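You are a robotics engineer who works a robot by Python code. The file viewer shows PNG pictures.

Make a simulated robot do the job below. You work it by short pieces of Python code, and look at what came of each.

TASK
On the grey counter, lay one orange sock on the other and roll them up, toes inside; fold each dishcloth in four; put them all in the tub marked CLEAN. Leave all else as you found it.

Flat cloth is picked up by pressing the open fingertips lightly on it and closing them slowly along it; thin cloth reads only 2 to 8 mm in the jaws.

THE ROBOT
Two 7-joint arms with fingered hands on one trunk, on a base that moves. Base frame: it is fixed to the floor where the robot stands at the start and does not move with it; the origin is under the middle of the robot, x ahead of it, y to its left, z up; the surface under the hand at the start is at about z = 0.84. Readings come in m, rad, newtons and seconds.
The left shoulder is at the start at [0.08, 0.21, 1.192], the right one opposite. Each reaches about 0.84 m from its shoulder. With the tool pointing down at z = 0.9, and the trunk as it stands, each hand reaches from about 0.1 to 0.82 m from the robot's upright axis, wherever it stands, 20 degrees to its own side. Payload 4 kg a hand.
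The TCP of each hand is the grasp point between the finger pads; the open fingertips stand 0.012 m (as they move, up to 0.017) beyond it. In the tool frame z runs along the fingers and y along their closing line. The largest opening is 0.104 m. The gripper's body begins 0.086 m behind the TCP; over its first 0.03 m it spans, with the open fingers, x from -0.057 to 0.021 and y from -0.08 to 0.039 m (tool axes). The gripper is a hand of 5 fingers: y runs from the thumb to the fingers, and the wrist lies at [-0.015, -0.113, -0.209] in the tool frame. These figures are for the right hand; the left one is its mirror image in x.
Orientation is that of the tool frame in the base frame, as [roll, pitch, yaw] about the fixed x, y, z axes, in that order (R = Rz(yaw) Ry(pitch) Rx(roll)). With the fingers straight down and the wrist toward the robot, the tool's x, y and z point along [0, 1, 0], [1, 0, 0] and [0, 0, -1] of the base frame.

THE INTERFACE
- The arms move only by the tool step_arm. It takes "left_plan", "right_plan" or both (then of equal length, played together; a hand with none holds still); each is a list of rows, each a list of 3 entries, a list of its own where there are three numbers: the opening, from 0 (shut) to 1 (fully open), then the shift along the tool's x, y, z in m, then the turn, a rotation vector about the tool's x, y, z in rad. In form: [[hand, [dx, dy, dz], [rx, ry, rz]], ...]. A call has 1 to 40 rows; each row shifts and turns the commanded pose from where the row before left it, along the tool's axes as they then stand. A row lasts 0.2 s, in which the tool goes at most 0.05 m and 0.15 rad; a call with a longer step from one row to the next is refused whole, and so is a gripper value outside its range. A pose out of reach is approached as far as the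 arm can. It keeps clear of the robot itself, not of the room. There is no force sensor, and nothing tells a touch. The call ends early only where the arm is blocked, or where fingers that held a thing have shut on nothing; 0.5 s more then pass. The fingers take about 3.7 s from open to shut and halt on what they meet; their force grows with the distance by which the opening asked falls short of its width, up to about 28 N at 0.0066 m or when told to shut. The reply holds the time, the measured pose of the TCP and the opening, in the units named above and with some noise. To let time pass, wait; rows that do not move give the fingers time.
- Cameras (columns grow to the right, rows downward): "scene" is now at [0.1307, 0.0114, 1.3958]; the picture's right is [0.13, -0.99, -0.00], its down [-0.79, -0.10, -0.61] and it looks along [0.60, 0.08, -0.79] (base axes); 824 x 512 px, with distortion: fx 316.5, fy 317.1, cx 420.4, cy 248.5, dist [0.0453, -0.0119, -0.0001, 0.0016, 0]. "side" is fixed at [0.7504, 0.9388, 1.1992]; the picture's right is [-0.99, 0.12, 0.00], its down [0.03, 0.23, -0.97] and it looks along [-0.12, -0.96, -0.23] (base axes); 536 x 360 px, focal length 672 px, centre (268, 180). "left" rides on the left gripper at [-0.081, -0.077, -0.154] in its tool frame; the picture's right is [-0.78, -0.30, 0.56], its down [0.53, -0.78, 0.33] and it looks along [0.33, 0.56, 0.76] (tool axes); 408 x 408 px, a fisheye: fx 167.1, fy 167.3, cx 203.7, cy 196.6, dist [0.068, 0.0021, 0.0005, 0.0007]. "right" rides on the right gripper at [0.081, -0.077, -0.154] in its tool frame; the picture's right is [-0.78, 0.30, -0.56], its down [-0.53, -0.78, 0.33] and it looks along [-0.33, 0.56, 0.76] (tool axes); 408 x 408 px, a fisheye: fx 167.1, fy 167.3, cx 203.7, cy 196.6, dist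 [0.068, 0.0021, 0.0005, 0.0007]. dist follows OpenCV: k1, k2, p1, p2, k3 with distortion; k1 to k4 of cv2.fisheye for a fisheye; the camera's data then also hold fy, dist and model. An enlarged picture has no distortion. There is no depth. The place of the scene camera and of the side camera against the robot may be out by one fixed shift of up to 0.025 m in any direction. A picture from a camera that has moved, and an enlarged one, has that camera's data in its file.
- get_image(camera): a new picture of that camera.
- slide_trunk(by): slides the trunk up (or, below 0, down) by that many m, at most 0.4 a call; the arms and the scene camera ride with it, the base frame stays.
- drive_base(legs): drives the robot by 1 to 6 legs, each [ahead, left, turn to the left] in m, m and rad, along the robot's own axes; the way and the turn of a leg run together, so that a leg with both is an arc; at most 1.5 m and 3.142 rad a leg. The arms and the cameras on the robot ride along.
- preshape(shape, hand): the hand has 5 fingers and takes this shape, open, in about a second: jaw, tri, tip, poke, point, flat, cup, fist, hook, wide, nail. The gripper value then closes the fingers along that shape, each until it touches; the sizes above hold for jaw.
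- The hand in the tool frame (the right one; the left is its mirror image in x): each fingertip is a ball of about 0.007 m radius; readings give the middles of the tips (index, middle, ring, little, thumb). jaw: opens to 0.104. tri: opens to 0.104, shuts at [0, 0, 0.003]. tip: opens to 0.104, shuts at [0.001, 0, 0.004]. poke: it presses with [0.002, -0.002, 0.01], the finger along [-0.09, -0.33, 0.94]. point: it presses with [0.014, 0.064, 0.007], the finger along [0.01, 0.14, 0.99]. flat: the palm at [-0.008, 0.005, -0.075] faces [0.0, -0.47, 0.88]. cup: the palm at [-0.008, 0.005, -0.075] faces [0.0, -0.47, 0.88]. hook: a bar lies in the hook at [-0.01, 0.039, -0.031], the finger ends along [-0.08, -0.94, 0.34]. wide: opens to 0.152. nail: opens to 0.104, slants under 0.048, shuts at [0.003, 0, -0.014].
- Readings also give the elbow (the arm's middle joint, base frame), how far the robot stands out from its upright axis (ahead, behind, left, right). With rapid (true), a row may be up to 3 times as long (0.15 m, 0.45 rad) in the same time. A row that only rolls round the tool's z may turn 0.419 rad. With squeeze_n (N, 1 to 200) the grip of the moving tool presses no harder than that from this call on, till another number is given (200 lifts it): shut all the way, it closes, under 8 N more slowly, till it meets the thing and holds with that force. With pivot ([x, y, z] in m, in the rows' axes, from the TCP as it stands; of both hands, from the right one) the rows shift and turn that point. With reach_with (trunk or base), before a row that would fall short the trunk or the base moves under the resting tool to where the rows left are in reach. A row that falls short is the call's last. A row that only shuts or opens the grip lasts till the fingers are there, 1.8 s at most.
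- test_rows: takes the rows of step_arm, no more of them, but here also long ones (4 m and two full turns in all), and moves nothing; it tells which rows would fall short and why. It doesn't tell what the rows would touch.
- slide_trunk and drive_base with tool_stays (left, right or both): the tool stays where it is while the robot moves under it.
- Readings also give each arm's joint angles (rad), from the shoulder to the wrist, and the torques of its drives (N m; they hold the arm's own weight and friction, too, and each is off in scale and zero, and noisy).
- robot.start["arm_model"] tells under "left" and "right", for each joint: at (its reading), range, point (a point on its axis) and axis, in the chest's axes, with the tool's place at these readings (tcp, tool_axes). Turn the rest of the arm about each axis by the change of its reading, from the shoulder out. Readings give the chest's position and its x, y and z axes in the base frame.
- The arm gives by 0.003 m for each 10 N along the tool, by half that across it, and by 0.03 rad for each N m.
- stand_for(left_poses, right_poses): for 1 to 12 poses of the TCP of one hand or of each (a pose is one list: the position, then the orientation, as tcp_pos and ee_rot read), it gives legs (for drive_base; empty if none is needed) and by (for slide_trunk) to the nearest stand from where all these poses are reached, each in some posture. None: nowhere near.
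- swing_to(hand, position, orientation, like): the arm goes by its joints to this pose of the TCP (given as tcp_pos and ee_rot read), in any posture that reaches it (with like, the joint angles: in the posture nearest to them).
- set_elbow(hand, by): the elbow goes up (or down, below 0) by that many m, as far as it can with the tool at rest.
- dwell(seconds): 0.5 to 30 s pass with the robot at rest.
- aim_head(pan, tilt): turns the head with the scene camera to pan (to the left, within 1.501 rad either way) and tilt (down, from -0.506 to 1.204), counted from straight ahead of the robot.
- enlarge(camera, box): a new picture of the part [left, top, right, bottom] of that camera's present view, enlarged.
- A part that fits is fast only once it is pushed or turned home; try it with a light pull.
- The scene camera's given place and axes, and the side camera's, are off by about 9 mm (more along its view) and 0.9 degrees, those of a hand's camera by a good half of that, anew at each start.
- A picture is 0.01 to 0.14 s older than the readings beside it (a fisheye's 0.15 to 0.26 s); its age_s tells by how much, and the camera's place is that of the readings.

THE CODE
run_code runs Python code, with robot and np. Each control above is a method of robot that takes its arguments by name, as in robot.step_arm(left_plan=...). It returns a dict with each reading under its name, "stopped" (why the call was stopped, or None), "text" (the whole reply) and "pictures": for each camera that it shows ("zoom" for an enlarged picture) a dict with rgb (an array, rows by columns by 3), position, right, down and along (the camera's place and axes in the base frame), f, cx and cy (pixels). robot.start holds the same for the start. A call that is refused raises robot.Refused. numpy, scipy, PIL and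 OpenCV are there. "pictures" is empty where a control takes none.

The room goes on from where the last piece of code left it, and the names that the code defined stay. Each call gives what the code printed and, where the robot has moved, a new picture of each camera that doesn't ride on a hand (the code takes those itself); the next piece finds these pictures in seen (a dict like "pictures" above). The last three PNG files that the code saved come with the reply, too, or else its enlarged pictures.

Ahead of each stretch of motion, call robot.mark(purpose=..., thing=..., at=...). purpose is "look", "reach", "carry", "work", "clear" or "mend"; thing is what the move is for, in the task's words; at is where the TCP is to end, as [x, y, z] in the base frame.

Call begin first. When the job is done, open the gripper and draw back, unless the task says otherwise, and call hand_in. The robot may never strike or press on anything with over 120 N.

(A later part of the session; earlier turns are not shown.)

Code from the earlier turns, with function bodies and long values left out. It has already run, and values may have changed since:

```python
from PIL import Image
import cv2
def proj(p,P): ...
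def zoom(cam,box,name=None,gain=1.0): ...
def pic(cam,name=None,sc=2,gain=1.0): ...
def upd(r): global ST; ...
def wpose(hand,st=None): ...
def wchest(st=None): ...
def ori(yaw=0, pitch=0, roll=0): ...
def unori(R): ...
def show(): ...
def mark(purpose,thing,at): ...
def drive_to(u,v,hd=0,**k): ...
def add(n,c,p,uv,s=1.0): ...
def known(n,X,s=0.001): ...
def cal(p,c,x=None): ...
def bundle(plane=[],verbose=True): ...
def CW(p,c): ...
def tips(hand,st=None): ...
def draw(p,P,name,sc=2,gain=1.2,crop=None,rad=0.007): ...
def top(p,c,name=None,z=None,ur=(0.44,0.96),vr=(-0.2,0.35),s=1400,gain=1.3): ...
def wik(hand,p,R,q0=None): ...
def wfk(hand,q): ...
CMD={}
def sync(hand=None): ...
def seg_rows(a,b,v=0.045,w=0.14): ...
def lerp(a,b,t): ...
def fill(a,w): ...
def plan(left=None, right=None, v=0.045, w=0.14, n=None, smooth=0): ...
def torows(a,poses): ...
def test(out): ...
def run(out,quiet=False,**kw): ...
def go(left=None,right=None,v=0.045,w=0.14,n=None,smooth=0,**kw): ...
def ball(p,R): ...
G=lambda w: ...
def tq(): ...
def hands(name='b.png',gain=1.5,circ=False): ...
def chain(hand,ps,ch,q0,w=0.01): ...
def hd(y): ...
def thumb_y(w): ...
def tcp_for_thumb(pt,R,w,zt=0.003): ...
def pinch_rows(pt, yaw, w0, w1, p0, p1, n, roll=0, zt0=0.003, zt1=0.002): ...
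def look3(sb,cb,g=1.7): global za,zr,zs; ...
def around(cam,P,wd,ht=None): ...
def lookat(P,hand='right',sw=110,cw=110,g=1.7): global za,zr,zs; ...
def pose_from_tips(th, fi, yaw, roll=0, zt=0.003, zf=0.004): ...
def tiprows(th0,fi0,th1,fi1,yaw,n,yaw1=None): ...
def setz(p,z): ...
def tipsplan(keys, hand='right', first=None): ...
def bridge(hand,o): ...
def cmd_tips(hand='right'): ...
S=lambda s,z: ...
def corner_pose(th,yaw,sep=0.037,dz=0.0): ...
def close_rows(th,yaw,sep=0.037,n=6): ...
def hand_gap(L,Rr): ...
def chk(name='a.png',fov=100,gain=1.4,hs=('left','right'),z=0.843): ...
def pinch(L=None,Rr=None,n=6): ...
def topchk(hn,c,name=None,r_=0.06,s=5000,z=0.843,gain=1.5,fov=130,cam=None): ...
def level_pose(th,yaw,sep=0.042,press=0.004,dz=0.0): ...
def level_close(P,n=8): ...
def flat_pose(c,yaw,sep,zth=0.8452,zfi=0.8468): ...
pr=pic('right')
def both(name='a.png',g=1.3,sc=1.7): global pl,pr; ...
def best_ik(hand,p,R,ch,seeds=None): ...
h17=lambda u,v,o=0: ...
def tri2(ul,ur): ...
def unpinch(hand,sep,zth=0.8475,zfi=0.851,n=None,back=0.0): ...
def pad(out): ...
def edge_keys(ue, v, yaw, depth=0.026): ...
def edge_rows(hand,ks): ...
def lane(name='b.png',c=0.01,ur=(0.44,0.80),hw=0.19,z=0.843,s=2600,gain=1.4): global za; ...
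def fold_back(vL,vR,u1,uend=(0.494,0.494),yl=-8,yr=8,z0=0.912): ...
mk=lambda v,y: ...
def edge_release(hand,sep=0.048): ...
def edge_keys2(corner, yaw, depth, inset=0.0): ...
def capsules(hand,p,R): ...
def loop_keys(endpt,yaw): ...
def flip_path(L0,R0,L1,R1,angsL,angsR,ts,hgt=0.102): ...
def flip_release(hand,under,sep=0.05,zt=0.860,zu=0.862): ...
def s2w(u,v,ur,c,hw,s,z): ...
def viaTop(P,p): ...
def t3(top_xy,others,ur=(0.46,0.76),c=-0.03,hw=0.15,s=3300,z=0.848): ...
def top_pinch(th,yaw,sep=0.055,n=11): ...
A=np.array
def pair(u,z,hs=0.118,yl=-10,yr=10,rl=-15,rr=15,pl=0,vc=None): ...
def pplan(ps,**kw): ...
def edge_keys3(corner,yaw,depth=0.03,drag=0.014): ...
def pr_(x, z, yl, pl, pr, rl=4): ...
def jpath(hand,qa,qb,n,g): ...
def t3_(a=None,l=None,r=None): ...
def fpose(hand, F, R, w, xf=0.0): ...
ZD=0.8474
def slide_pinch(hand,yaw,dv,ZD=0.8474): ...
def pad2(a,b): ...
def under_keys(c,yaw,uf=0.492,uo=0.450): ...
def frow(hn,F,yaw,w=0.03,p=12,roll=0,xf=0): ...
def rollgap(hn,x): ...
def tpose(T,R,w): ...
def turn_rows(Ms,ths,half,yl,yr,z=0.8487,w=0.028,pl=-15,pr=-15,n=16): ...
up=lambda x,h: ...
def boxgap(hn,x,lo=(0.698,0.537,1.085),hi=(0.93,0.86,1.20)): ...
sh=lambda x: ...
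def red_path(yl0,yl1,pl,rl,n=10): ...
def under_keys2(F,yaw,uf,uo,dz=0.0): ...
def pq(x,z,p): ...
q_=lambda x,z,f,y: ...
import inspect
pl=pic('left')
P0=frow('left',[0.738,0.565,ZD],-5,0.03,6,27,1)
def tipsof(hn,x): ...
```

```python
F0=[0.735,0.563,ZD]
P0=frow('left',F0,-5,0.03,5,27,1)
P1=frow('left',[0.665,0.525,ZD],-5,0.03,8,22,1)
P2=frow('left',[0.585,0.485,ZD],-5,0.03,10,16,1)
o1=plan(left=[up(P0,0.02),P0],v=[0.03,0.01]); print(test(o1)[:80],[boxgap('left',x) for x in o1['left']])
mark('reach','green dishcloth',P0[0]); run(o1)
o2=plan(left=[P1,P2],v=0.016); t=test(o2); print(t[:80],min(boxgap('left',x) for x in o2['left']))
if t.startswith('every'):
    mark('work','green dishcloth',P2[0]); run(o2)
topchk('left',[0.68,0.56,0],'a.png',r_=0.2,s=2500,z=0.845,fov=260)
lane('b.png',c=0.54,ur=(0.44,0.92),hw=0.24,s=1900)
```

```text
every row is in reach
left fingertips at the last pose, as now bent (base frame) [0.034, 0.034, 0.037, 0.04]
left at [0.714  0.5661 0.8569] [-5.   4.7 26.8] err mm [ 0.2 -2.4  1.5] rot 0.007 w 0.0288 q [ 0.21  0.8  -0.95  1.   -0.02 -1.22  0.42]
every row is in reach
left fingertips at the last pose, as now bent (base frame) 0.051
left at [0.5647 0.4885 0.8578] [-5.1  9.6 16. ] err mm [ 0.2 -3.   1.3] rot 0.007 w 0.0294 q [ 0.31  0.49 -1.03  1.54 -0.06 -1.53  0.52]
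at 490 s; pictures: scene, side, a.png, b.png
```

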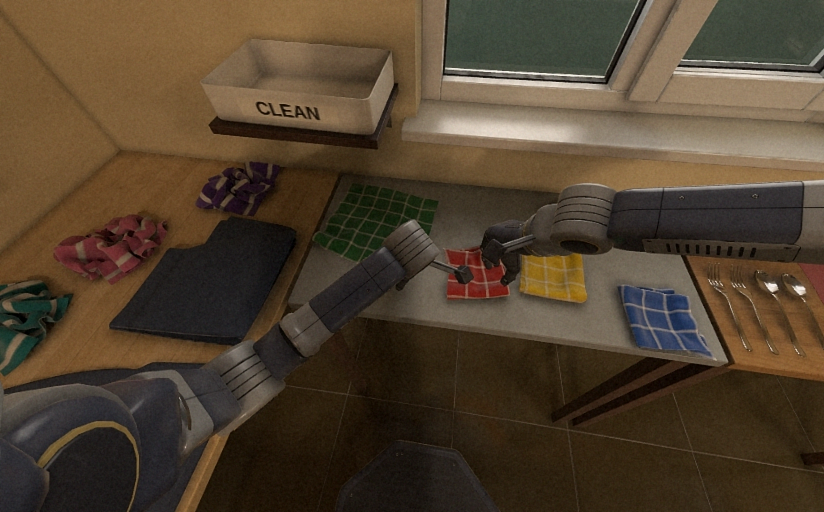

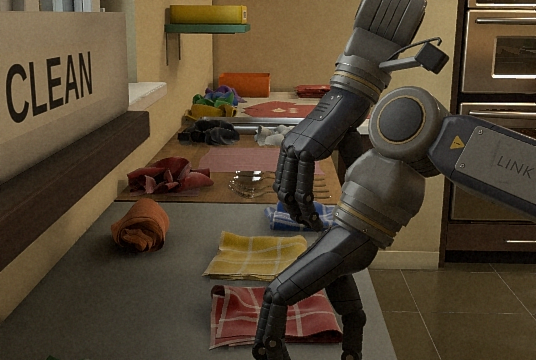

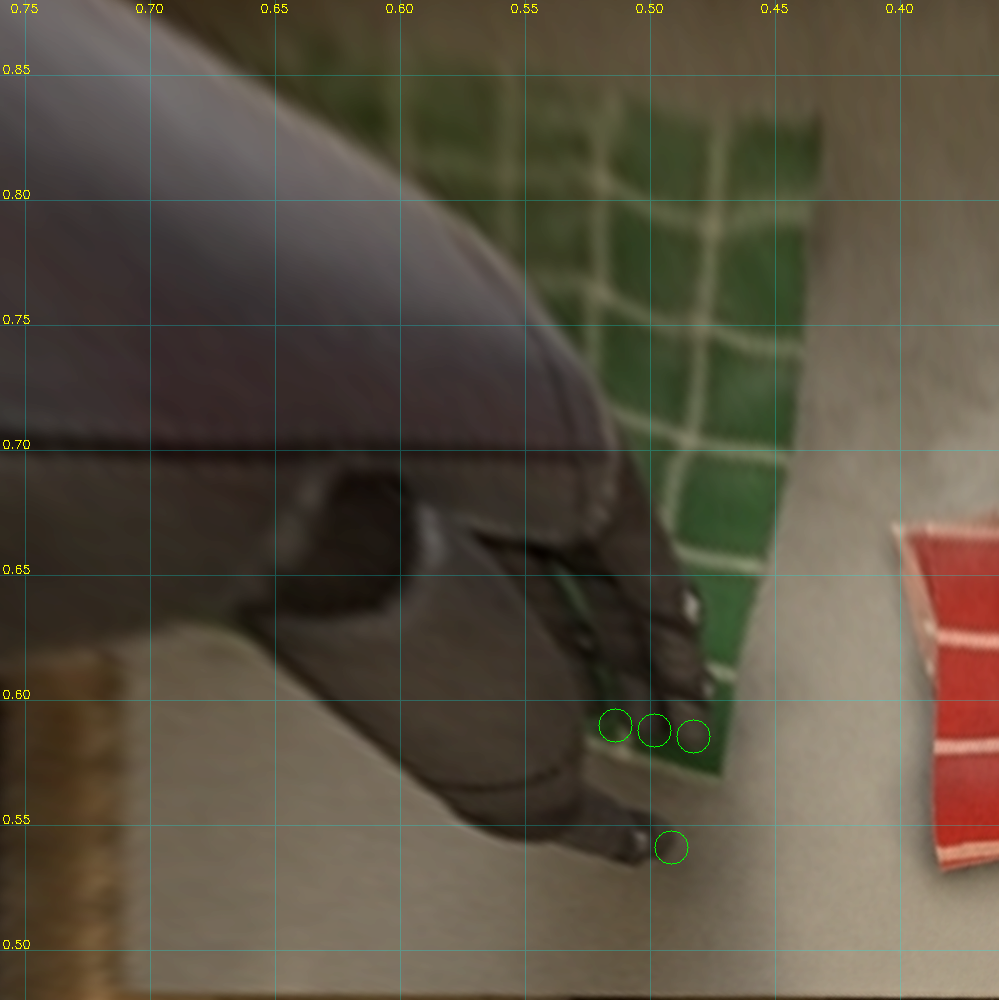

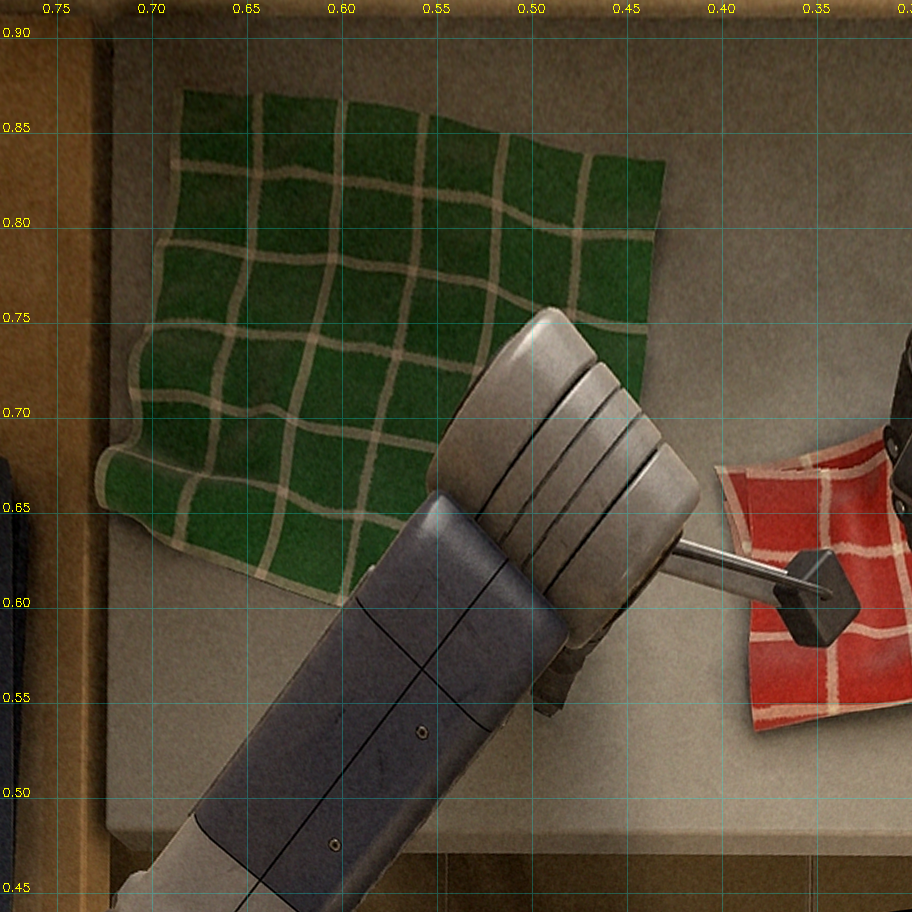

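```python
z1=zoom('scene',around('scene',A([0.67,0.70,0.85]),90),'a.png',1.8)
z2=zoom('left',around('left',A([0.67,0.70,0.85]),110),'b.png',1.8)
```

```text
at 490 s; pictures: a.png, b.png
```

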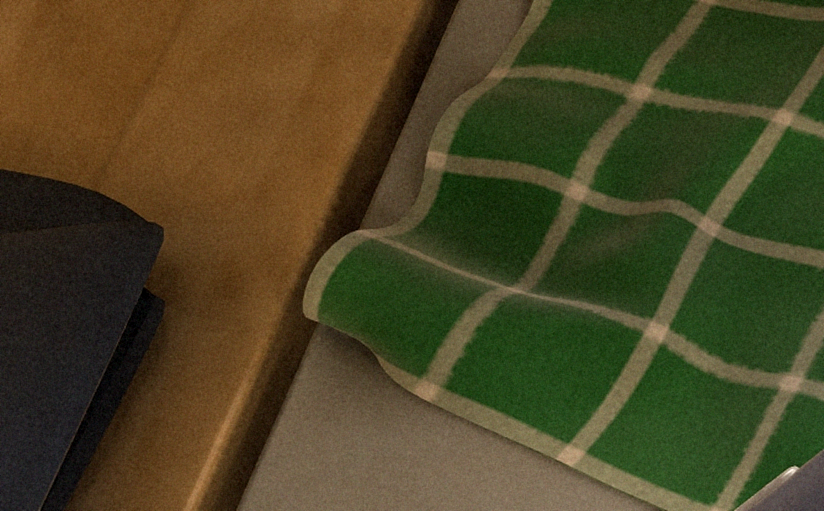

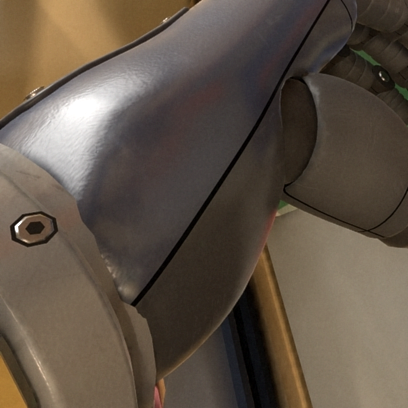

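```python
both('a.png',1.5,2.0)
print(proj(CW(pr,'right'),A([0.66,0.71,0.85])))
z2=zoom('scene',around('scene',A([0.655,0.715,0.845]),45),'b.png',2.6)
```

```text
[[130.4621  54.9412]]
at 490 s; pictures: a.png, b.png
```

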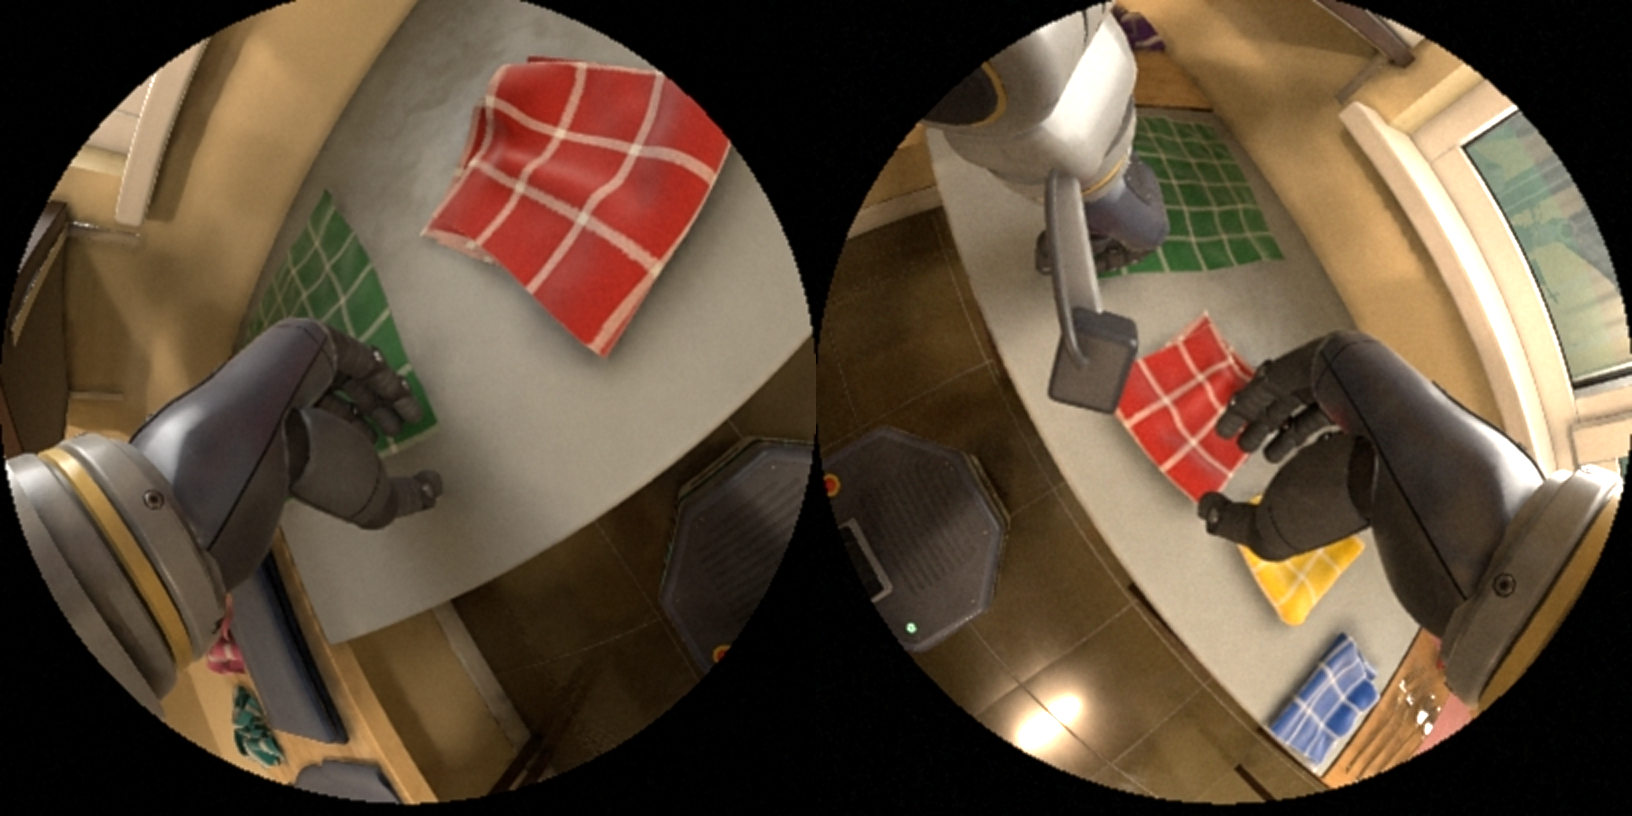

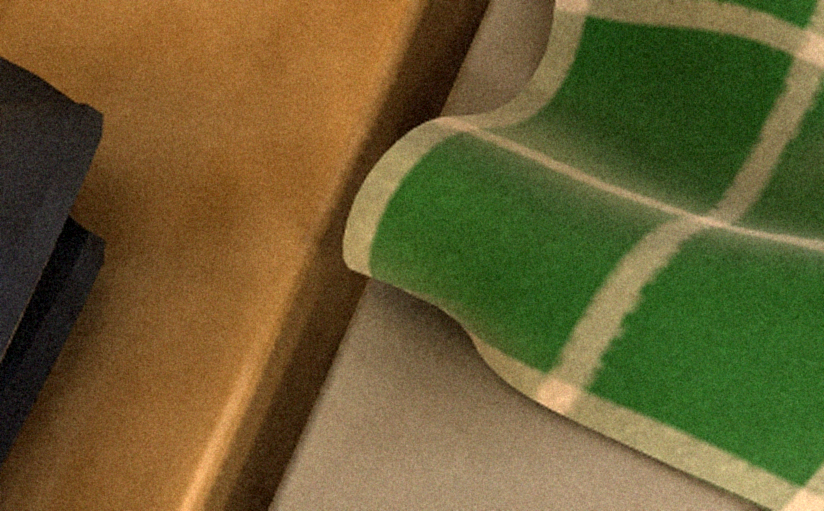

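```python
for yl,rl,yr,rr in [(-10,0,20,0),(-15,-5,20,5),(-15,-8,25,8),(-20,-10,25,10)]:
    TL=tpose([0.652,0.674,0.8474],ori(yl,-16,rl),0.03); TR=tpose([0.591,0.487,0.8474],ori(yr,-16,rr),0.03)
    TL2=tpose([0.497,0.652,0.8474],ori(yl,-16,rl),0.03); TR2=tpose([0.497,0.455,0.8474],ori(yr,-16,rr),0.03)
    print(yl,rl,yr,rr,hand_gap(TL,TR),hand_gap(TL2,TR2),boxgap('left',TL),tipsof('left',TL)[:,2].round(3),tipsof('right',TR)[:,2].round(3))
    o=plan(left=[up(CMD['left'],0.025),up(TL,0.03),TL,TL2],right=[CMD['right'],up(TR,0.05),TR,TR2]); print(test(o)[:200])
```

```text
-10 0 20 0 0.051 0.033 0.11 [0.859 0.859 0.863 0.876 0.847] [0.859 0.859 0.863 0.876 0.847]
every row is in reach
left fingertips at the last pose, as now bent (base frame): [[0.624, 0.551, 0.86], [0.63, 0.567, 0.86], [0.634, 0.584, 0.863], [0.637, 0.598, 0.876], [0.585, 0.571, 0.848]]
right
-15 -5 20 5 0.08 0.073 0.111 [0.859 0.858 0.861 0.873 0.847] [0.859 0.858 0.861 0.873 0.847]
every row is in reach
left fingertips at the last pose, as now bent (base frame): [[0.623, 0.548, 0.86], [0.63, 0.563, 0.858], [0.636, 0.579, 0.861], [0.641, 0.594, 0.872], [0.586, 0.571, 0.848]]
righ
-15 -8 25 8 0.106 0.102 0.111 [0.86  0.857 0.859 0.871 0.847] [0.86  0.857 0.859 0.871 0.847]
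every row is in reach
left fingertips at the last pose, as now bent (base frame): [[0.623, 0.548, 0.86], [0.63, 0.563, 0.858], [0.636, 0.579, 0.86], [0.642, 0.594, 0.87], [0.585, 0.57, 0.848]]
right f
-20 -10 25 10 0.126 0.125 0.111 [0.86  0.857 0.858 0.869 0.847] [0.86  0.857 0.858 0.869 0.847]
every row is in reach
left fingertips at the last pose, as now bent (base frame): [[0.62, 0.545, 0.86], [0.629, 0.559, 0.858], [0.637, 0.575, 0.859], [0.644, 0.589, 0.868], [0.585, 0.571, 0.848]]
righ
at 490 s; pictures: scene, side
```

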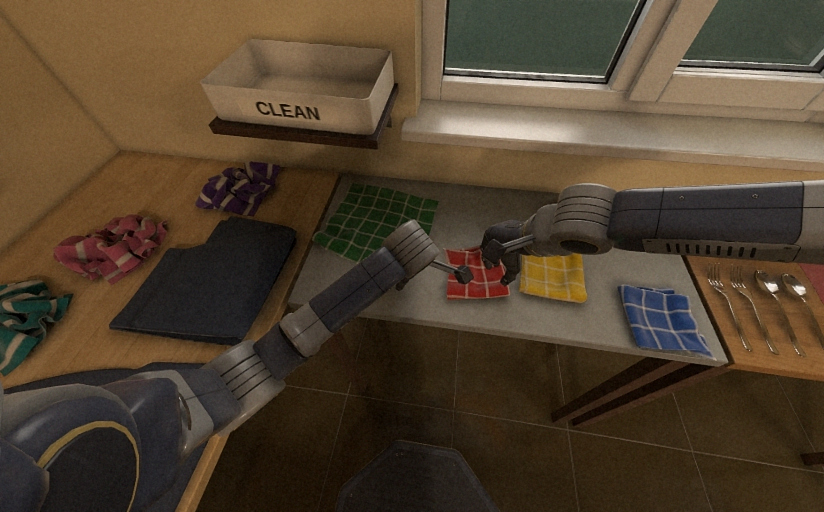

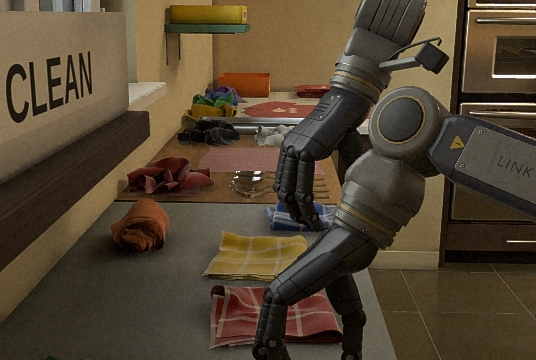

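```python
RL=ori(-15,-19,-5); RR=ori(20,-17,5)
TL=tpose([0.652,0.674,0.8474],RL,0.03); TR=tpose([0.591,0.487,0.8474],RR,0.03)
mid=lerp(up(CMD['right'],0),up(TR,0.06),0.3)
o=plan(left=[up(CMD['left'],0.03),lerp(up(CMD['left'],0.045),up(TL,0.04),0.7),up(TL,0.028)],right=[CMD['right'],mid,up(TR,0.028)],smooth=1)
t=test(o); print(t[:60],min(hand_gap(a,b) for a,b in zip(o['left'],o['right'])),min(boxgap('left',a) for a in o['left']),len(o['left']))
if t.startswith('every'):
    mark('reach','green dishcloth',TL[0]); run(o); show()
    a=topchk('left',[0.66,0.68,0],r_=0.08,s=5000,z=0.845,fov=150); b=topchk('right',[0.6,0.49,0],r_=0.08,s=5000,z=0.843,fov=150)
    Image.fromarray(np.hstack([a,b])).save('a.png')
```

```text
every row is in reach
left fingertips at the last pose, as n 0.027 0.079 9
left at [0.6713 0.6669 0.8868] [-15.  -19.   -5.1] err mm [-0.7 -2.   1.2] rot 0.002 w 0.0288 q [ 0.97  0.45 -0.85  1.39  0.88 -0.84 -0.56]
right at [0.6106 0.4929 0.8859] [ 19.9 -17.1   5.1] err mm [-0.2 -1.   1. ] rot 0.002 w 0.0301 q [ 0.16  1.16 -1.91  1.41  0.12 -0.87  1.66]
left [0.6713 0.6669 0.8868] [-15.  -19.   -5.1] w 0.0288 q [ 0.97  0.45 -0.85  1.39  0.88 -0.84 -0.56] elb [0.21 0.71 0.99]
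right [0.6106 0.4929 0.8859] [ 19.9 -17.1   5.1] w 0.0301 q [ 0.16  1.16 -1.91  1.41  0.12 -0.87  1.66] elb [0.43 0.12 1.15]
base [0.078 0.393] -0.006 chest z 1.2681 t 493.3 stopped None
at 493 s; pictures: scene, side, a.png
```

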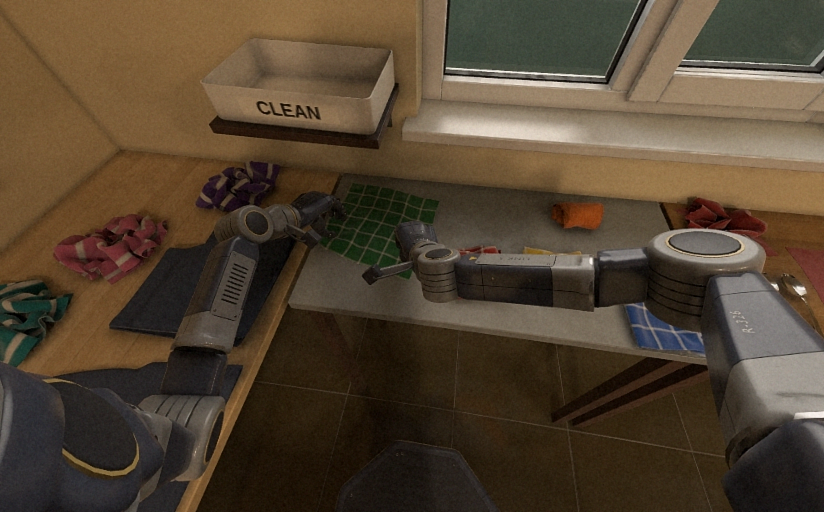

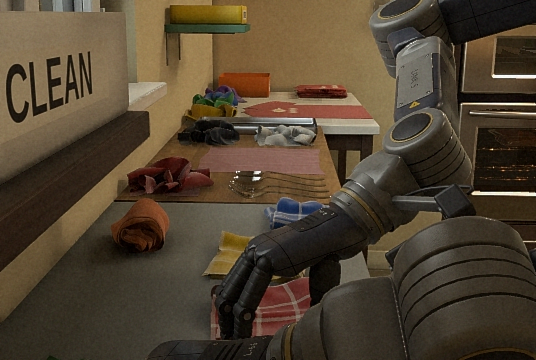

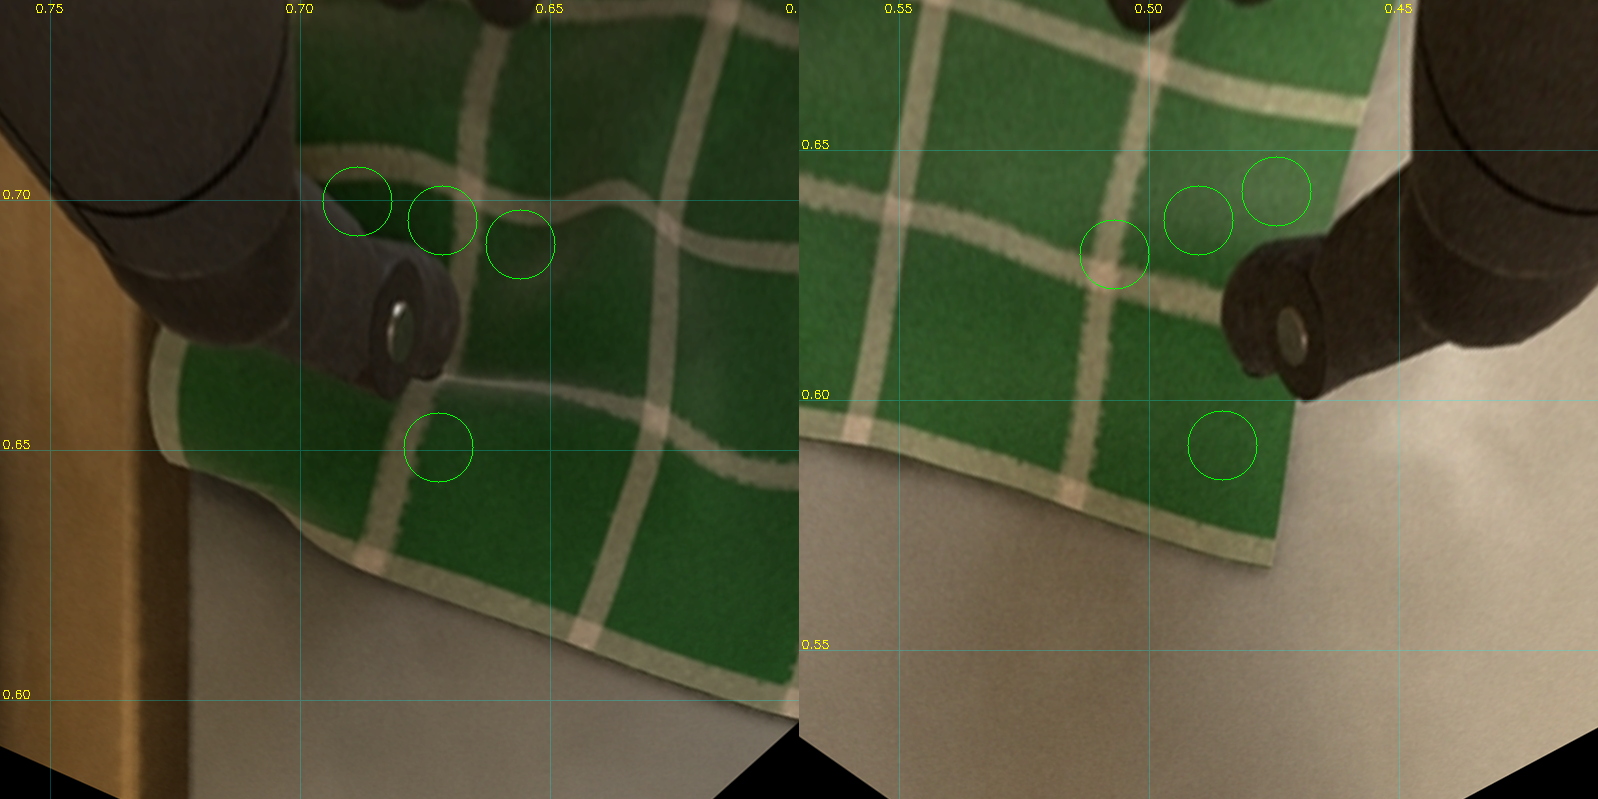

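```python
TL=tpose([0.646,0.677,0.8474],RL,0.03); TR=tpose([0.588,0.492,0.8474],RR,0.03)
mark('reach','green dishcloth',TL[0])
upd(robot.set_elbow(hand='left',by=0.09)); show()
run(plan(left=[up(TL,0.012),TL],right=[up(TR,0.012),TR],v=[0.02,0.008]))
TL1=tpose([0.664,0.664,0.8474],RL,0.03); TR1=tpose([0.590,0.482,0.8474],RR,0.03)
mark('work','green dishcloth',TL1[0]); run(plan(left=[TL1],right=[TR1],v=0.008))
a=topchk('left',[0.66,0.68,0],'a.png',r_=0.08,s=5000,z=0.845,fov=150)
lane('b.png',c=0.56,ur=(0.44,0.92),hw=0.22,s=1900); show()
```

```text
left [0.6714 0.667  0.8864] [-15.  -19.   -5.1] w 0.0288 q [ 1.21  0.92 -1.65  1.39  1.11 -0.42 -0.11] elb [0.22 0.84 1.09]
right [0.6106 0.4929 0.886 ] [ 19.9 -17.1   5. ] w 0.0301 q [ 0.16  1.16 -1.91  1.41  0.13 -0.87  1.66] elb [0.43 0.12 1.15]
base [0.078 0.393] -0.006 chest z 1.268 t 495.0 stopped None
left at [0.6649 0.6704 0.8594] [-15.  -19.1  -5. ] err mm [-1.  -1.5  1.8] rot 0.002 w 0.0286 q [ 1.22  0.88 -1.69  1.33  1.18 -0.36 -0.22]
right at [0.6071 0.4985 0.859 ] [ 19.9 -17.1   5.1] err mm [-0.6 -0.5  2.1] rot 0.002 w 0.0302 q [ 0.13  1.09 -1.91  1.34  0.05 -0.84  1.68]
left at [0.6833 0.6573 0.86  ] [-15.1 -19.   -5. ] err mm [-0.7 -1.6  2.4] rot 0.002 w 0.0299 q [ 1.13  0.88 -1.64  1.28  1.13 -0.36 -0.16]
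right at [0.6093 0.4889 0.859 ] [ 19.9 -17.1   5.1] err mm [-0.5 -0.   2.1] rot 0.002 w 0.0299 q [ 0.16  1.1  -1.93  1.35  0.05 -0.83  1.7 ]
left [0.6833 0.6573 0.86  ] [-15.1 -19.   -5. ] w 0.0299 q [ 1.13  0.88 -1.64  1.28  1.13 -0.36 -0.16] elb [0.24 0.82 1.08]
right [0.6093 0.4889 0.859 ] [ 19.9 -17.1   5.1] w 0.0299 q [ 0.16  1.1  -1.93  1.35  0.05 -0.83  1.7 ] elb [0.42 0.12 1.14]
base [0.078 0.393] -0.006 chest z 1.2677 t 497.2 stopped None
at 497 s; pictures: scene, side, a.png, b.png
```

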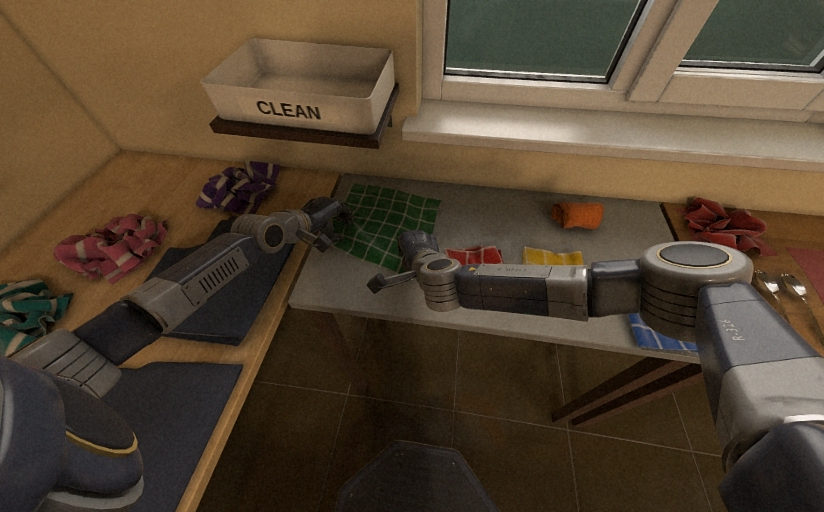

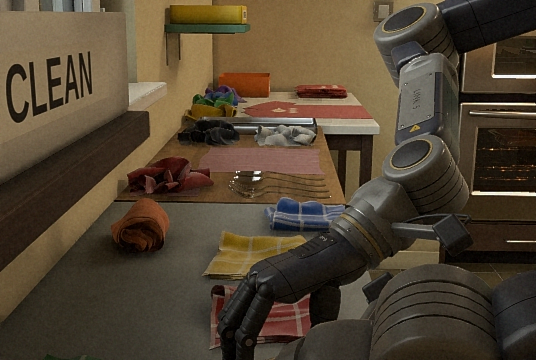

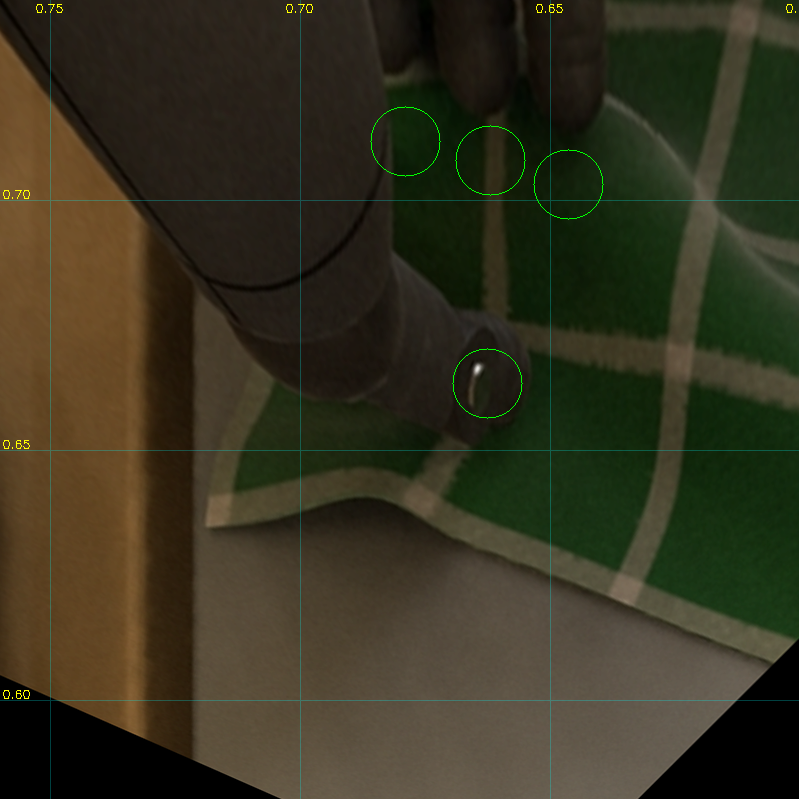

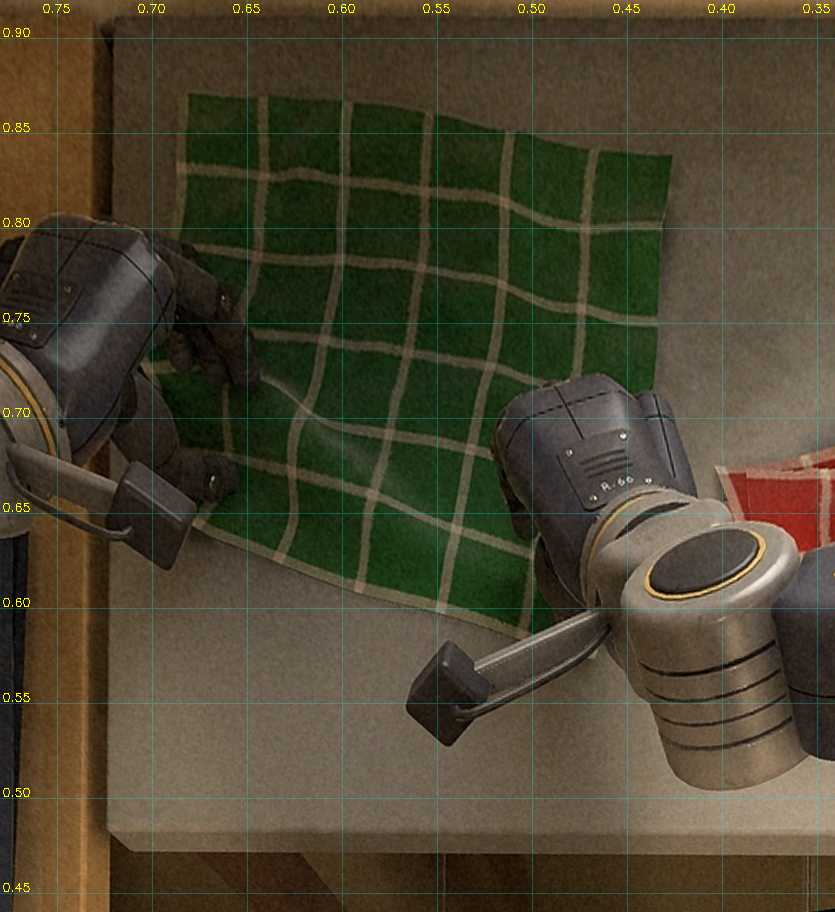

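```python
RL2=ori(-12,-17,-3); RR2=ori(20,-16,5)
Ls=[tpose([0.615,0.646,0.8474],RL,0.03),tpose([0.497,0.652,0.8474],RL2,0.03)]
Rs=[tpose([0.560,0.457,0.8474],RR,0.03),tpose([0.4925,0.4545,0.8474],RR2,0.03)]
o=plan(left=Ls,right=Rs,v=0.014,smooth=2); t=test(o); print(t[:60],min(hand_gap(a,b) for a,b in zip(o['left'],o['right'])),len(o['left']))
if t.startswith('every'):
    mark('work','green dishcloth',Ls[-1][0]); run(o); show()
    a=topchk('left',[0.51,0.67,0],r_=0.07,s=5000,z=0.843,fov=150); b=topchk('right',[0.51,0.46,0],r_=0.07,s=5000,z=0.843,fov=150)
    Image.fromarray(np.hstack([a,b])).save('a.png')
    lane('b.png',c=0.56,ur=(0.44,0.82),hw=0.22,s=2200)
```

```text
every row is in reach
left fingertips at the last pose, as n 0.062 13
left at [0.5173 0.6451 0.8597] [-12.  -17.3  -3.1] err mm [-0.2 -2.7  2.8] rot 0.006 w 0.0301 q [ 1.86  0.81 -2.17  1.85  0.51 -0.42  0.24]
right at [0.5123 0.4611 0.859 ] [ 19.7 -16.1   5.3] err mm [-0.2 -0.4  2.4] rot 0.006 w 0.031 q [ 0.32  1.   -2.06  1.68 -0.1  -1.07  1.75]
left [0.5173 0.6451 0.8597] [-12.  -17.3  -3.1] w 0.0301 q [ 1.86  0.81 -2.17  1.85  0.51 -0.42  0.24] elb [0.08 0.81 1.07]
right [0.5123 0.4611 0.859 ] [ 19.7 -16.1   5.3] w 0.031 q [ 0.32  1.   -2.06  1.68 -0.1  -1.07  1.75] elb [0.4  0.09 1.12]
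base [0.078 0.393] -0.006 chest z 1.2686 t 500.6 stopped None
at 501 s; pictures: scene, side, a.png, b.png
```

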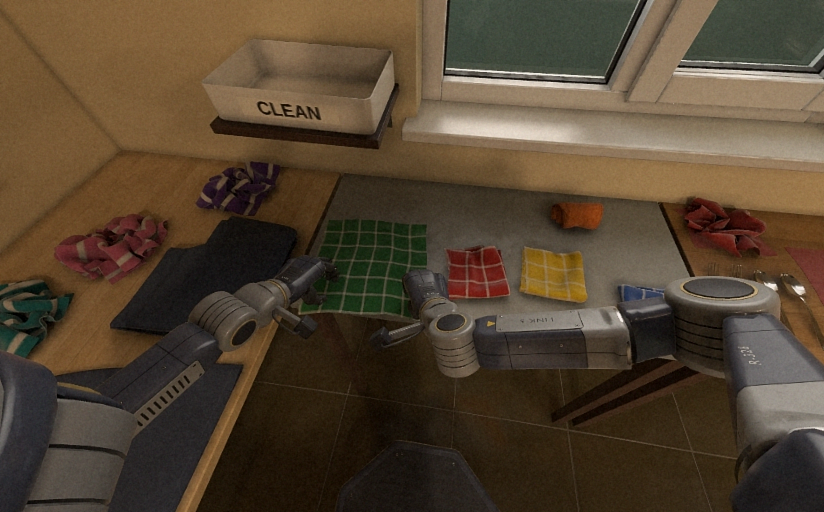

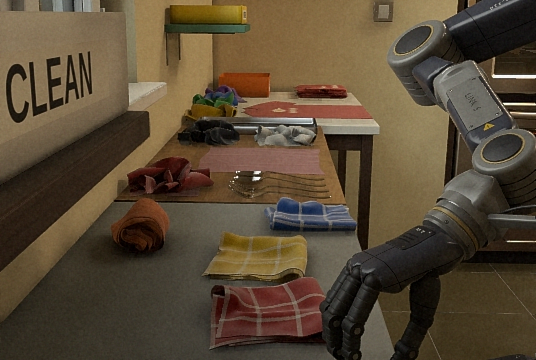

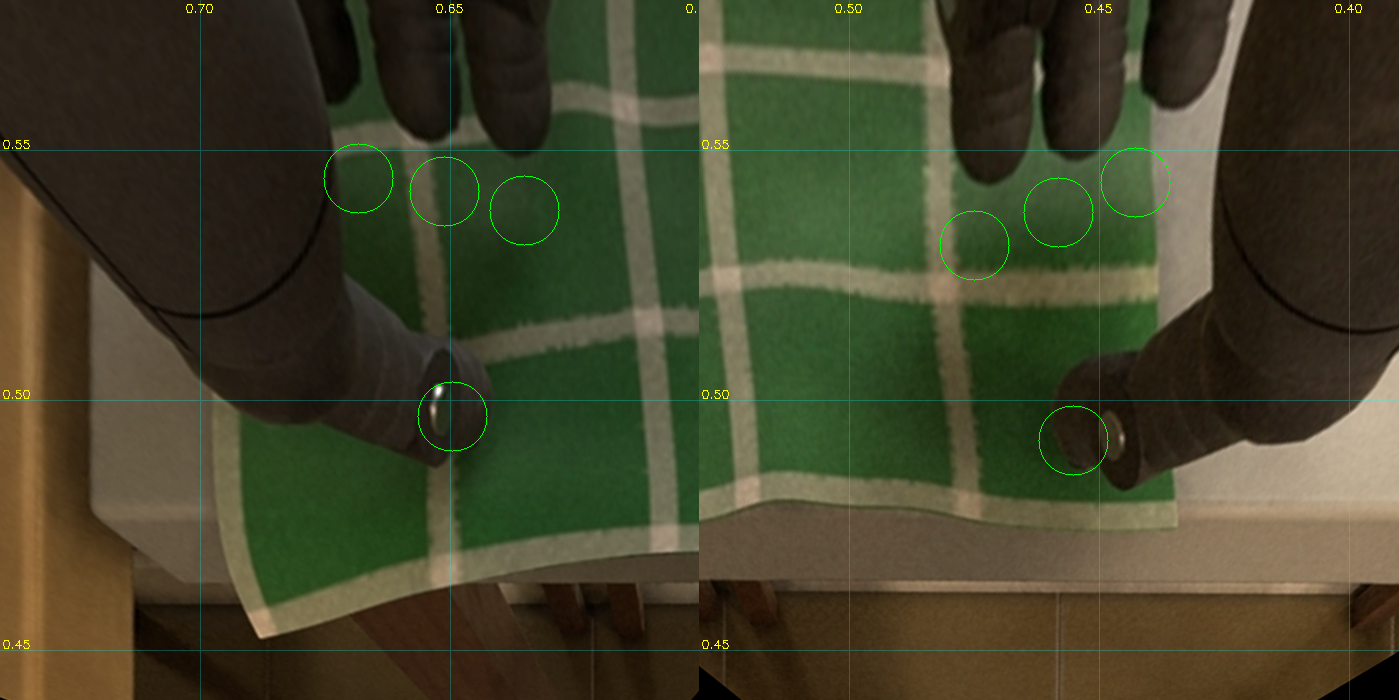

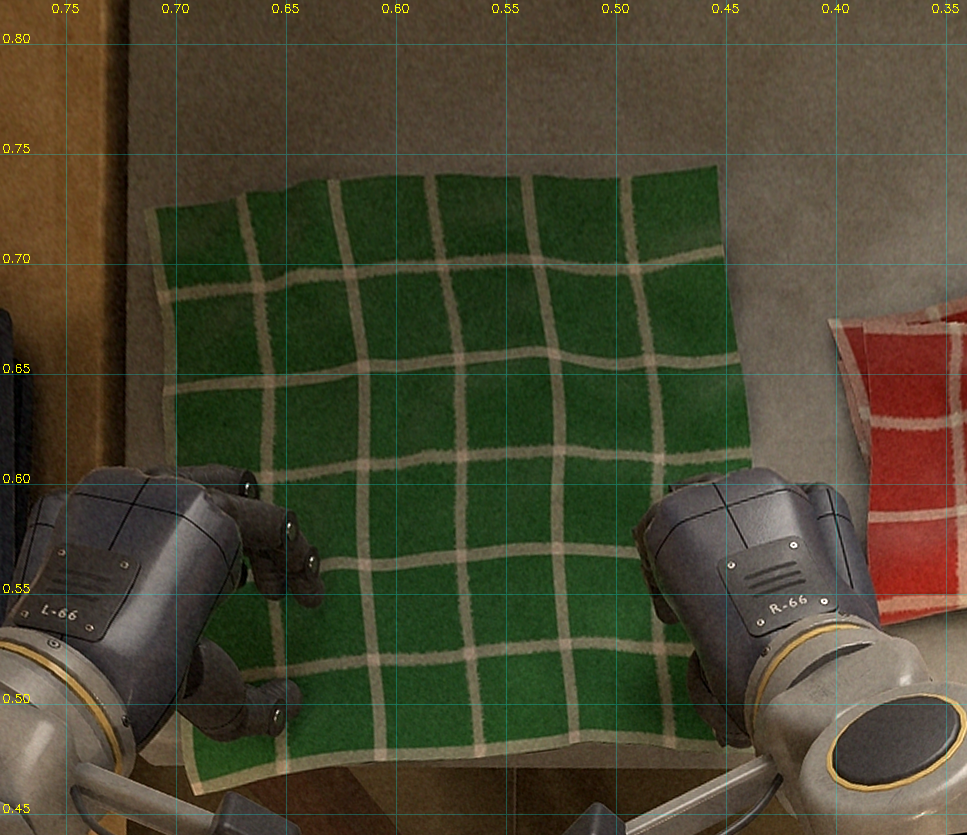

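```python
T1=tpose([0.510,0.652,0.8474],RL2,0.03)
mark('work','green dishcloth',T1[0]); run(plan(left=[T1],v=0.007),quiet=True)
PL,rowsL=edge_rows('left',under_keys2([0.4875,0.677],-15,0.498,0.456))
PR,rowsR=edge_rows('right',under_keys2([0.4875,0.455],22,0.500,0.460))
o=plan(left=[up(CMD['left'],0.022),up(PL,0.036),PL],right=[up(CMD['right'],0.022),up(PR,0.036),PR],v=[0.02,0.03,0.014],smooth=0)
t=test(o); print(t[:60],len(o['left']),unori(PL[1]),unori(PR[1]))
if t.startswith('every'):
    mark('reach','green dishcloth',PL[0]); run(o)
    a=topchk('left',[0.49,0.67,0],r_=0.06,s=5000,z=0.843,fov=150); b=topchk('right',[0.49,0.46,0],r_=0.06,s=5000,z=0.843,fov=150)
    Image.fromarray(np.hstack([a,b])).save('a.png'); show()
```

```text
every row is in reach
left fingertips at the last pose, as n 8 [-15.     -20.5121   0.    ] [ 22.     -20.6615   0.    ]
left at [0.4761 0.6776 0.8446] [-15.  -20.5  -0.1] err mm [-0.2 -2.4  1. ] rot 0.002 w 0.0296 q [ 1.86  1.08 -2.4   1.84 -0.53 -0.15  1.38]
right at [0.4796 0.4512 0.8446] [ 21.7 -20.9   0.4] err mm [ 0.3 -0.4  1. ] rot 0.008 w 0.0301 q [ 0.3   0.94 -2.19  1.72 -0.3  -1.23  1.83]
left [0.4761 0.6776 0.8446] [-15.  -20.5  -0.1] w 0.0296 q [ 1.86  1.08 -2.4   1.84 -0.53 -0.15  1.38] elb [0.07 0.86 1.14]
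right [0.4796 0.4512 0.8446] [ 21.7 -20.9   0.4] w 0.0301 q [ 0.3   0.94 -2.19  1.72 -0.3  -1.23  1.83] elb [0.39 0.09 1.1 ]
base [0.078 0.393] -0.006 chest z 1.2681 t 504.3 stopped None
at 504 s; pictures: scene, side, a.png
```

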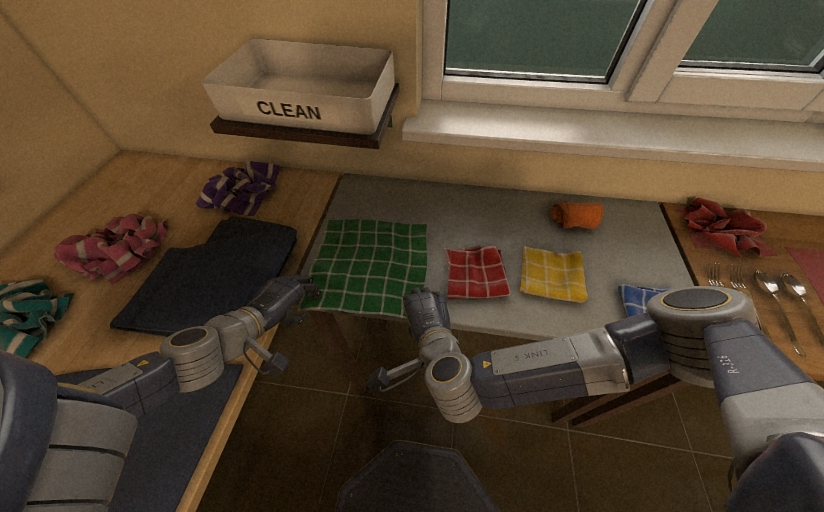

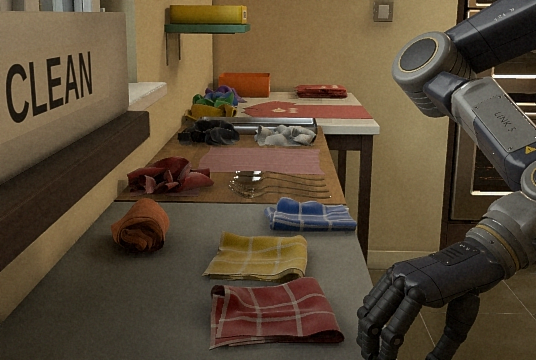

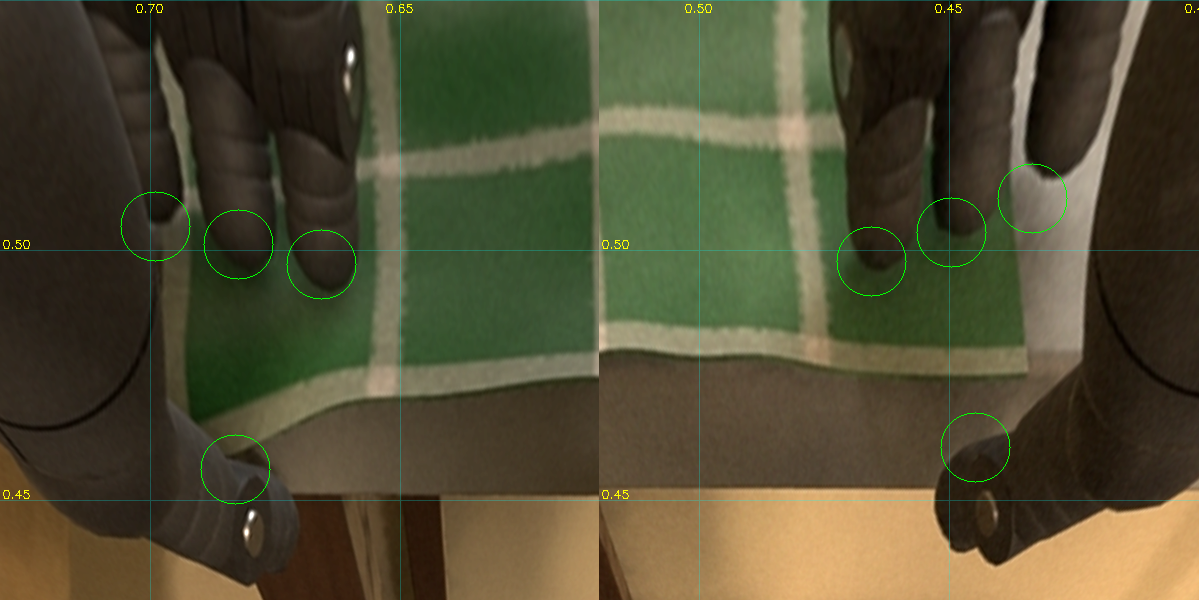

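```python
T=tips('left')[4]
a=zoom('left',around('left',T,70)); b=zoom('right',around('right',T,50)); c=zoom('scene',around('scene',T,70))
f=lambda p: np.clip(cv2.resize(p['rgb'],(int(600*p['rgb'].shape[1]/p['rgb'].shape[0]),600),interpolation=cv2.INTER_CUBIC)*1.8,0,255).astype(np.uint8)
Image.fromarray(np.hstack([f(a),f(b)])).save('a.png'); Image.fromarray(f(c)).save('b.png')
```

```text
at 504 s; pictures: a.png, b.png
```

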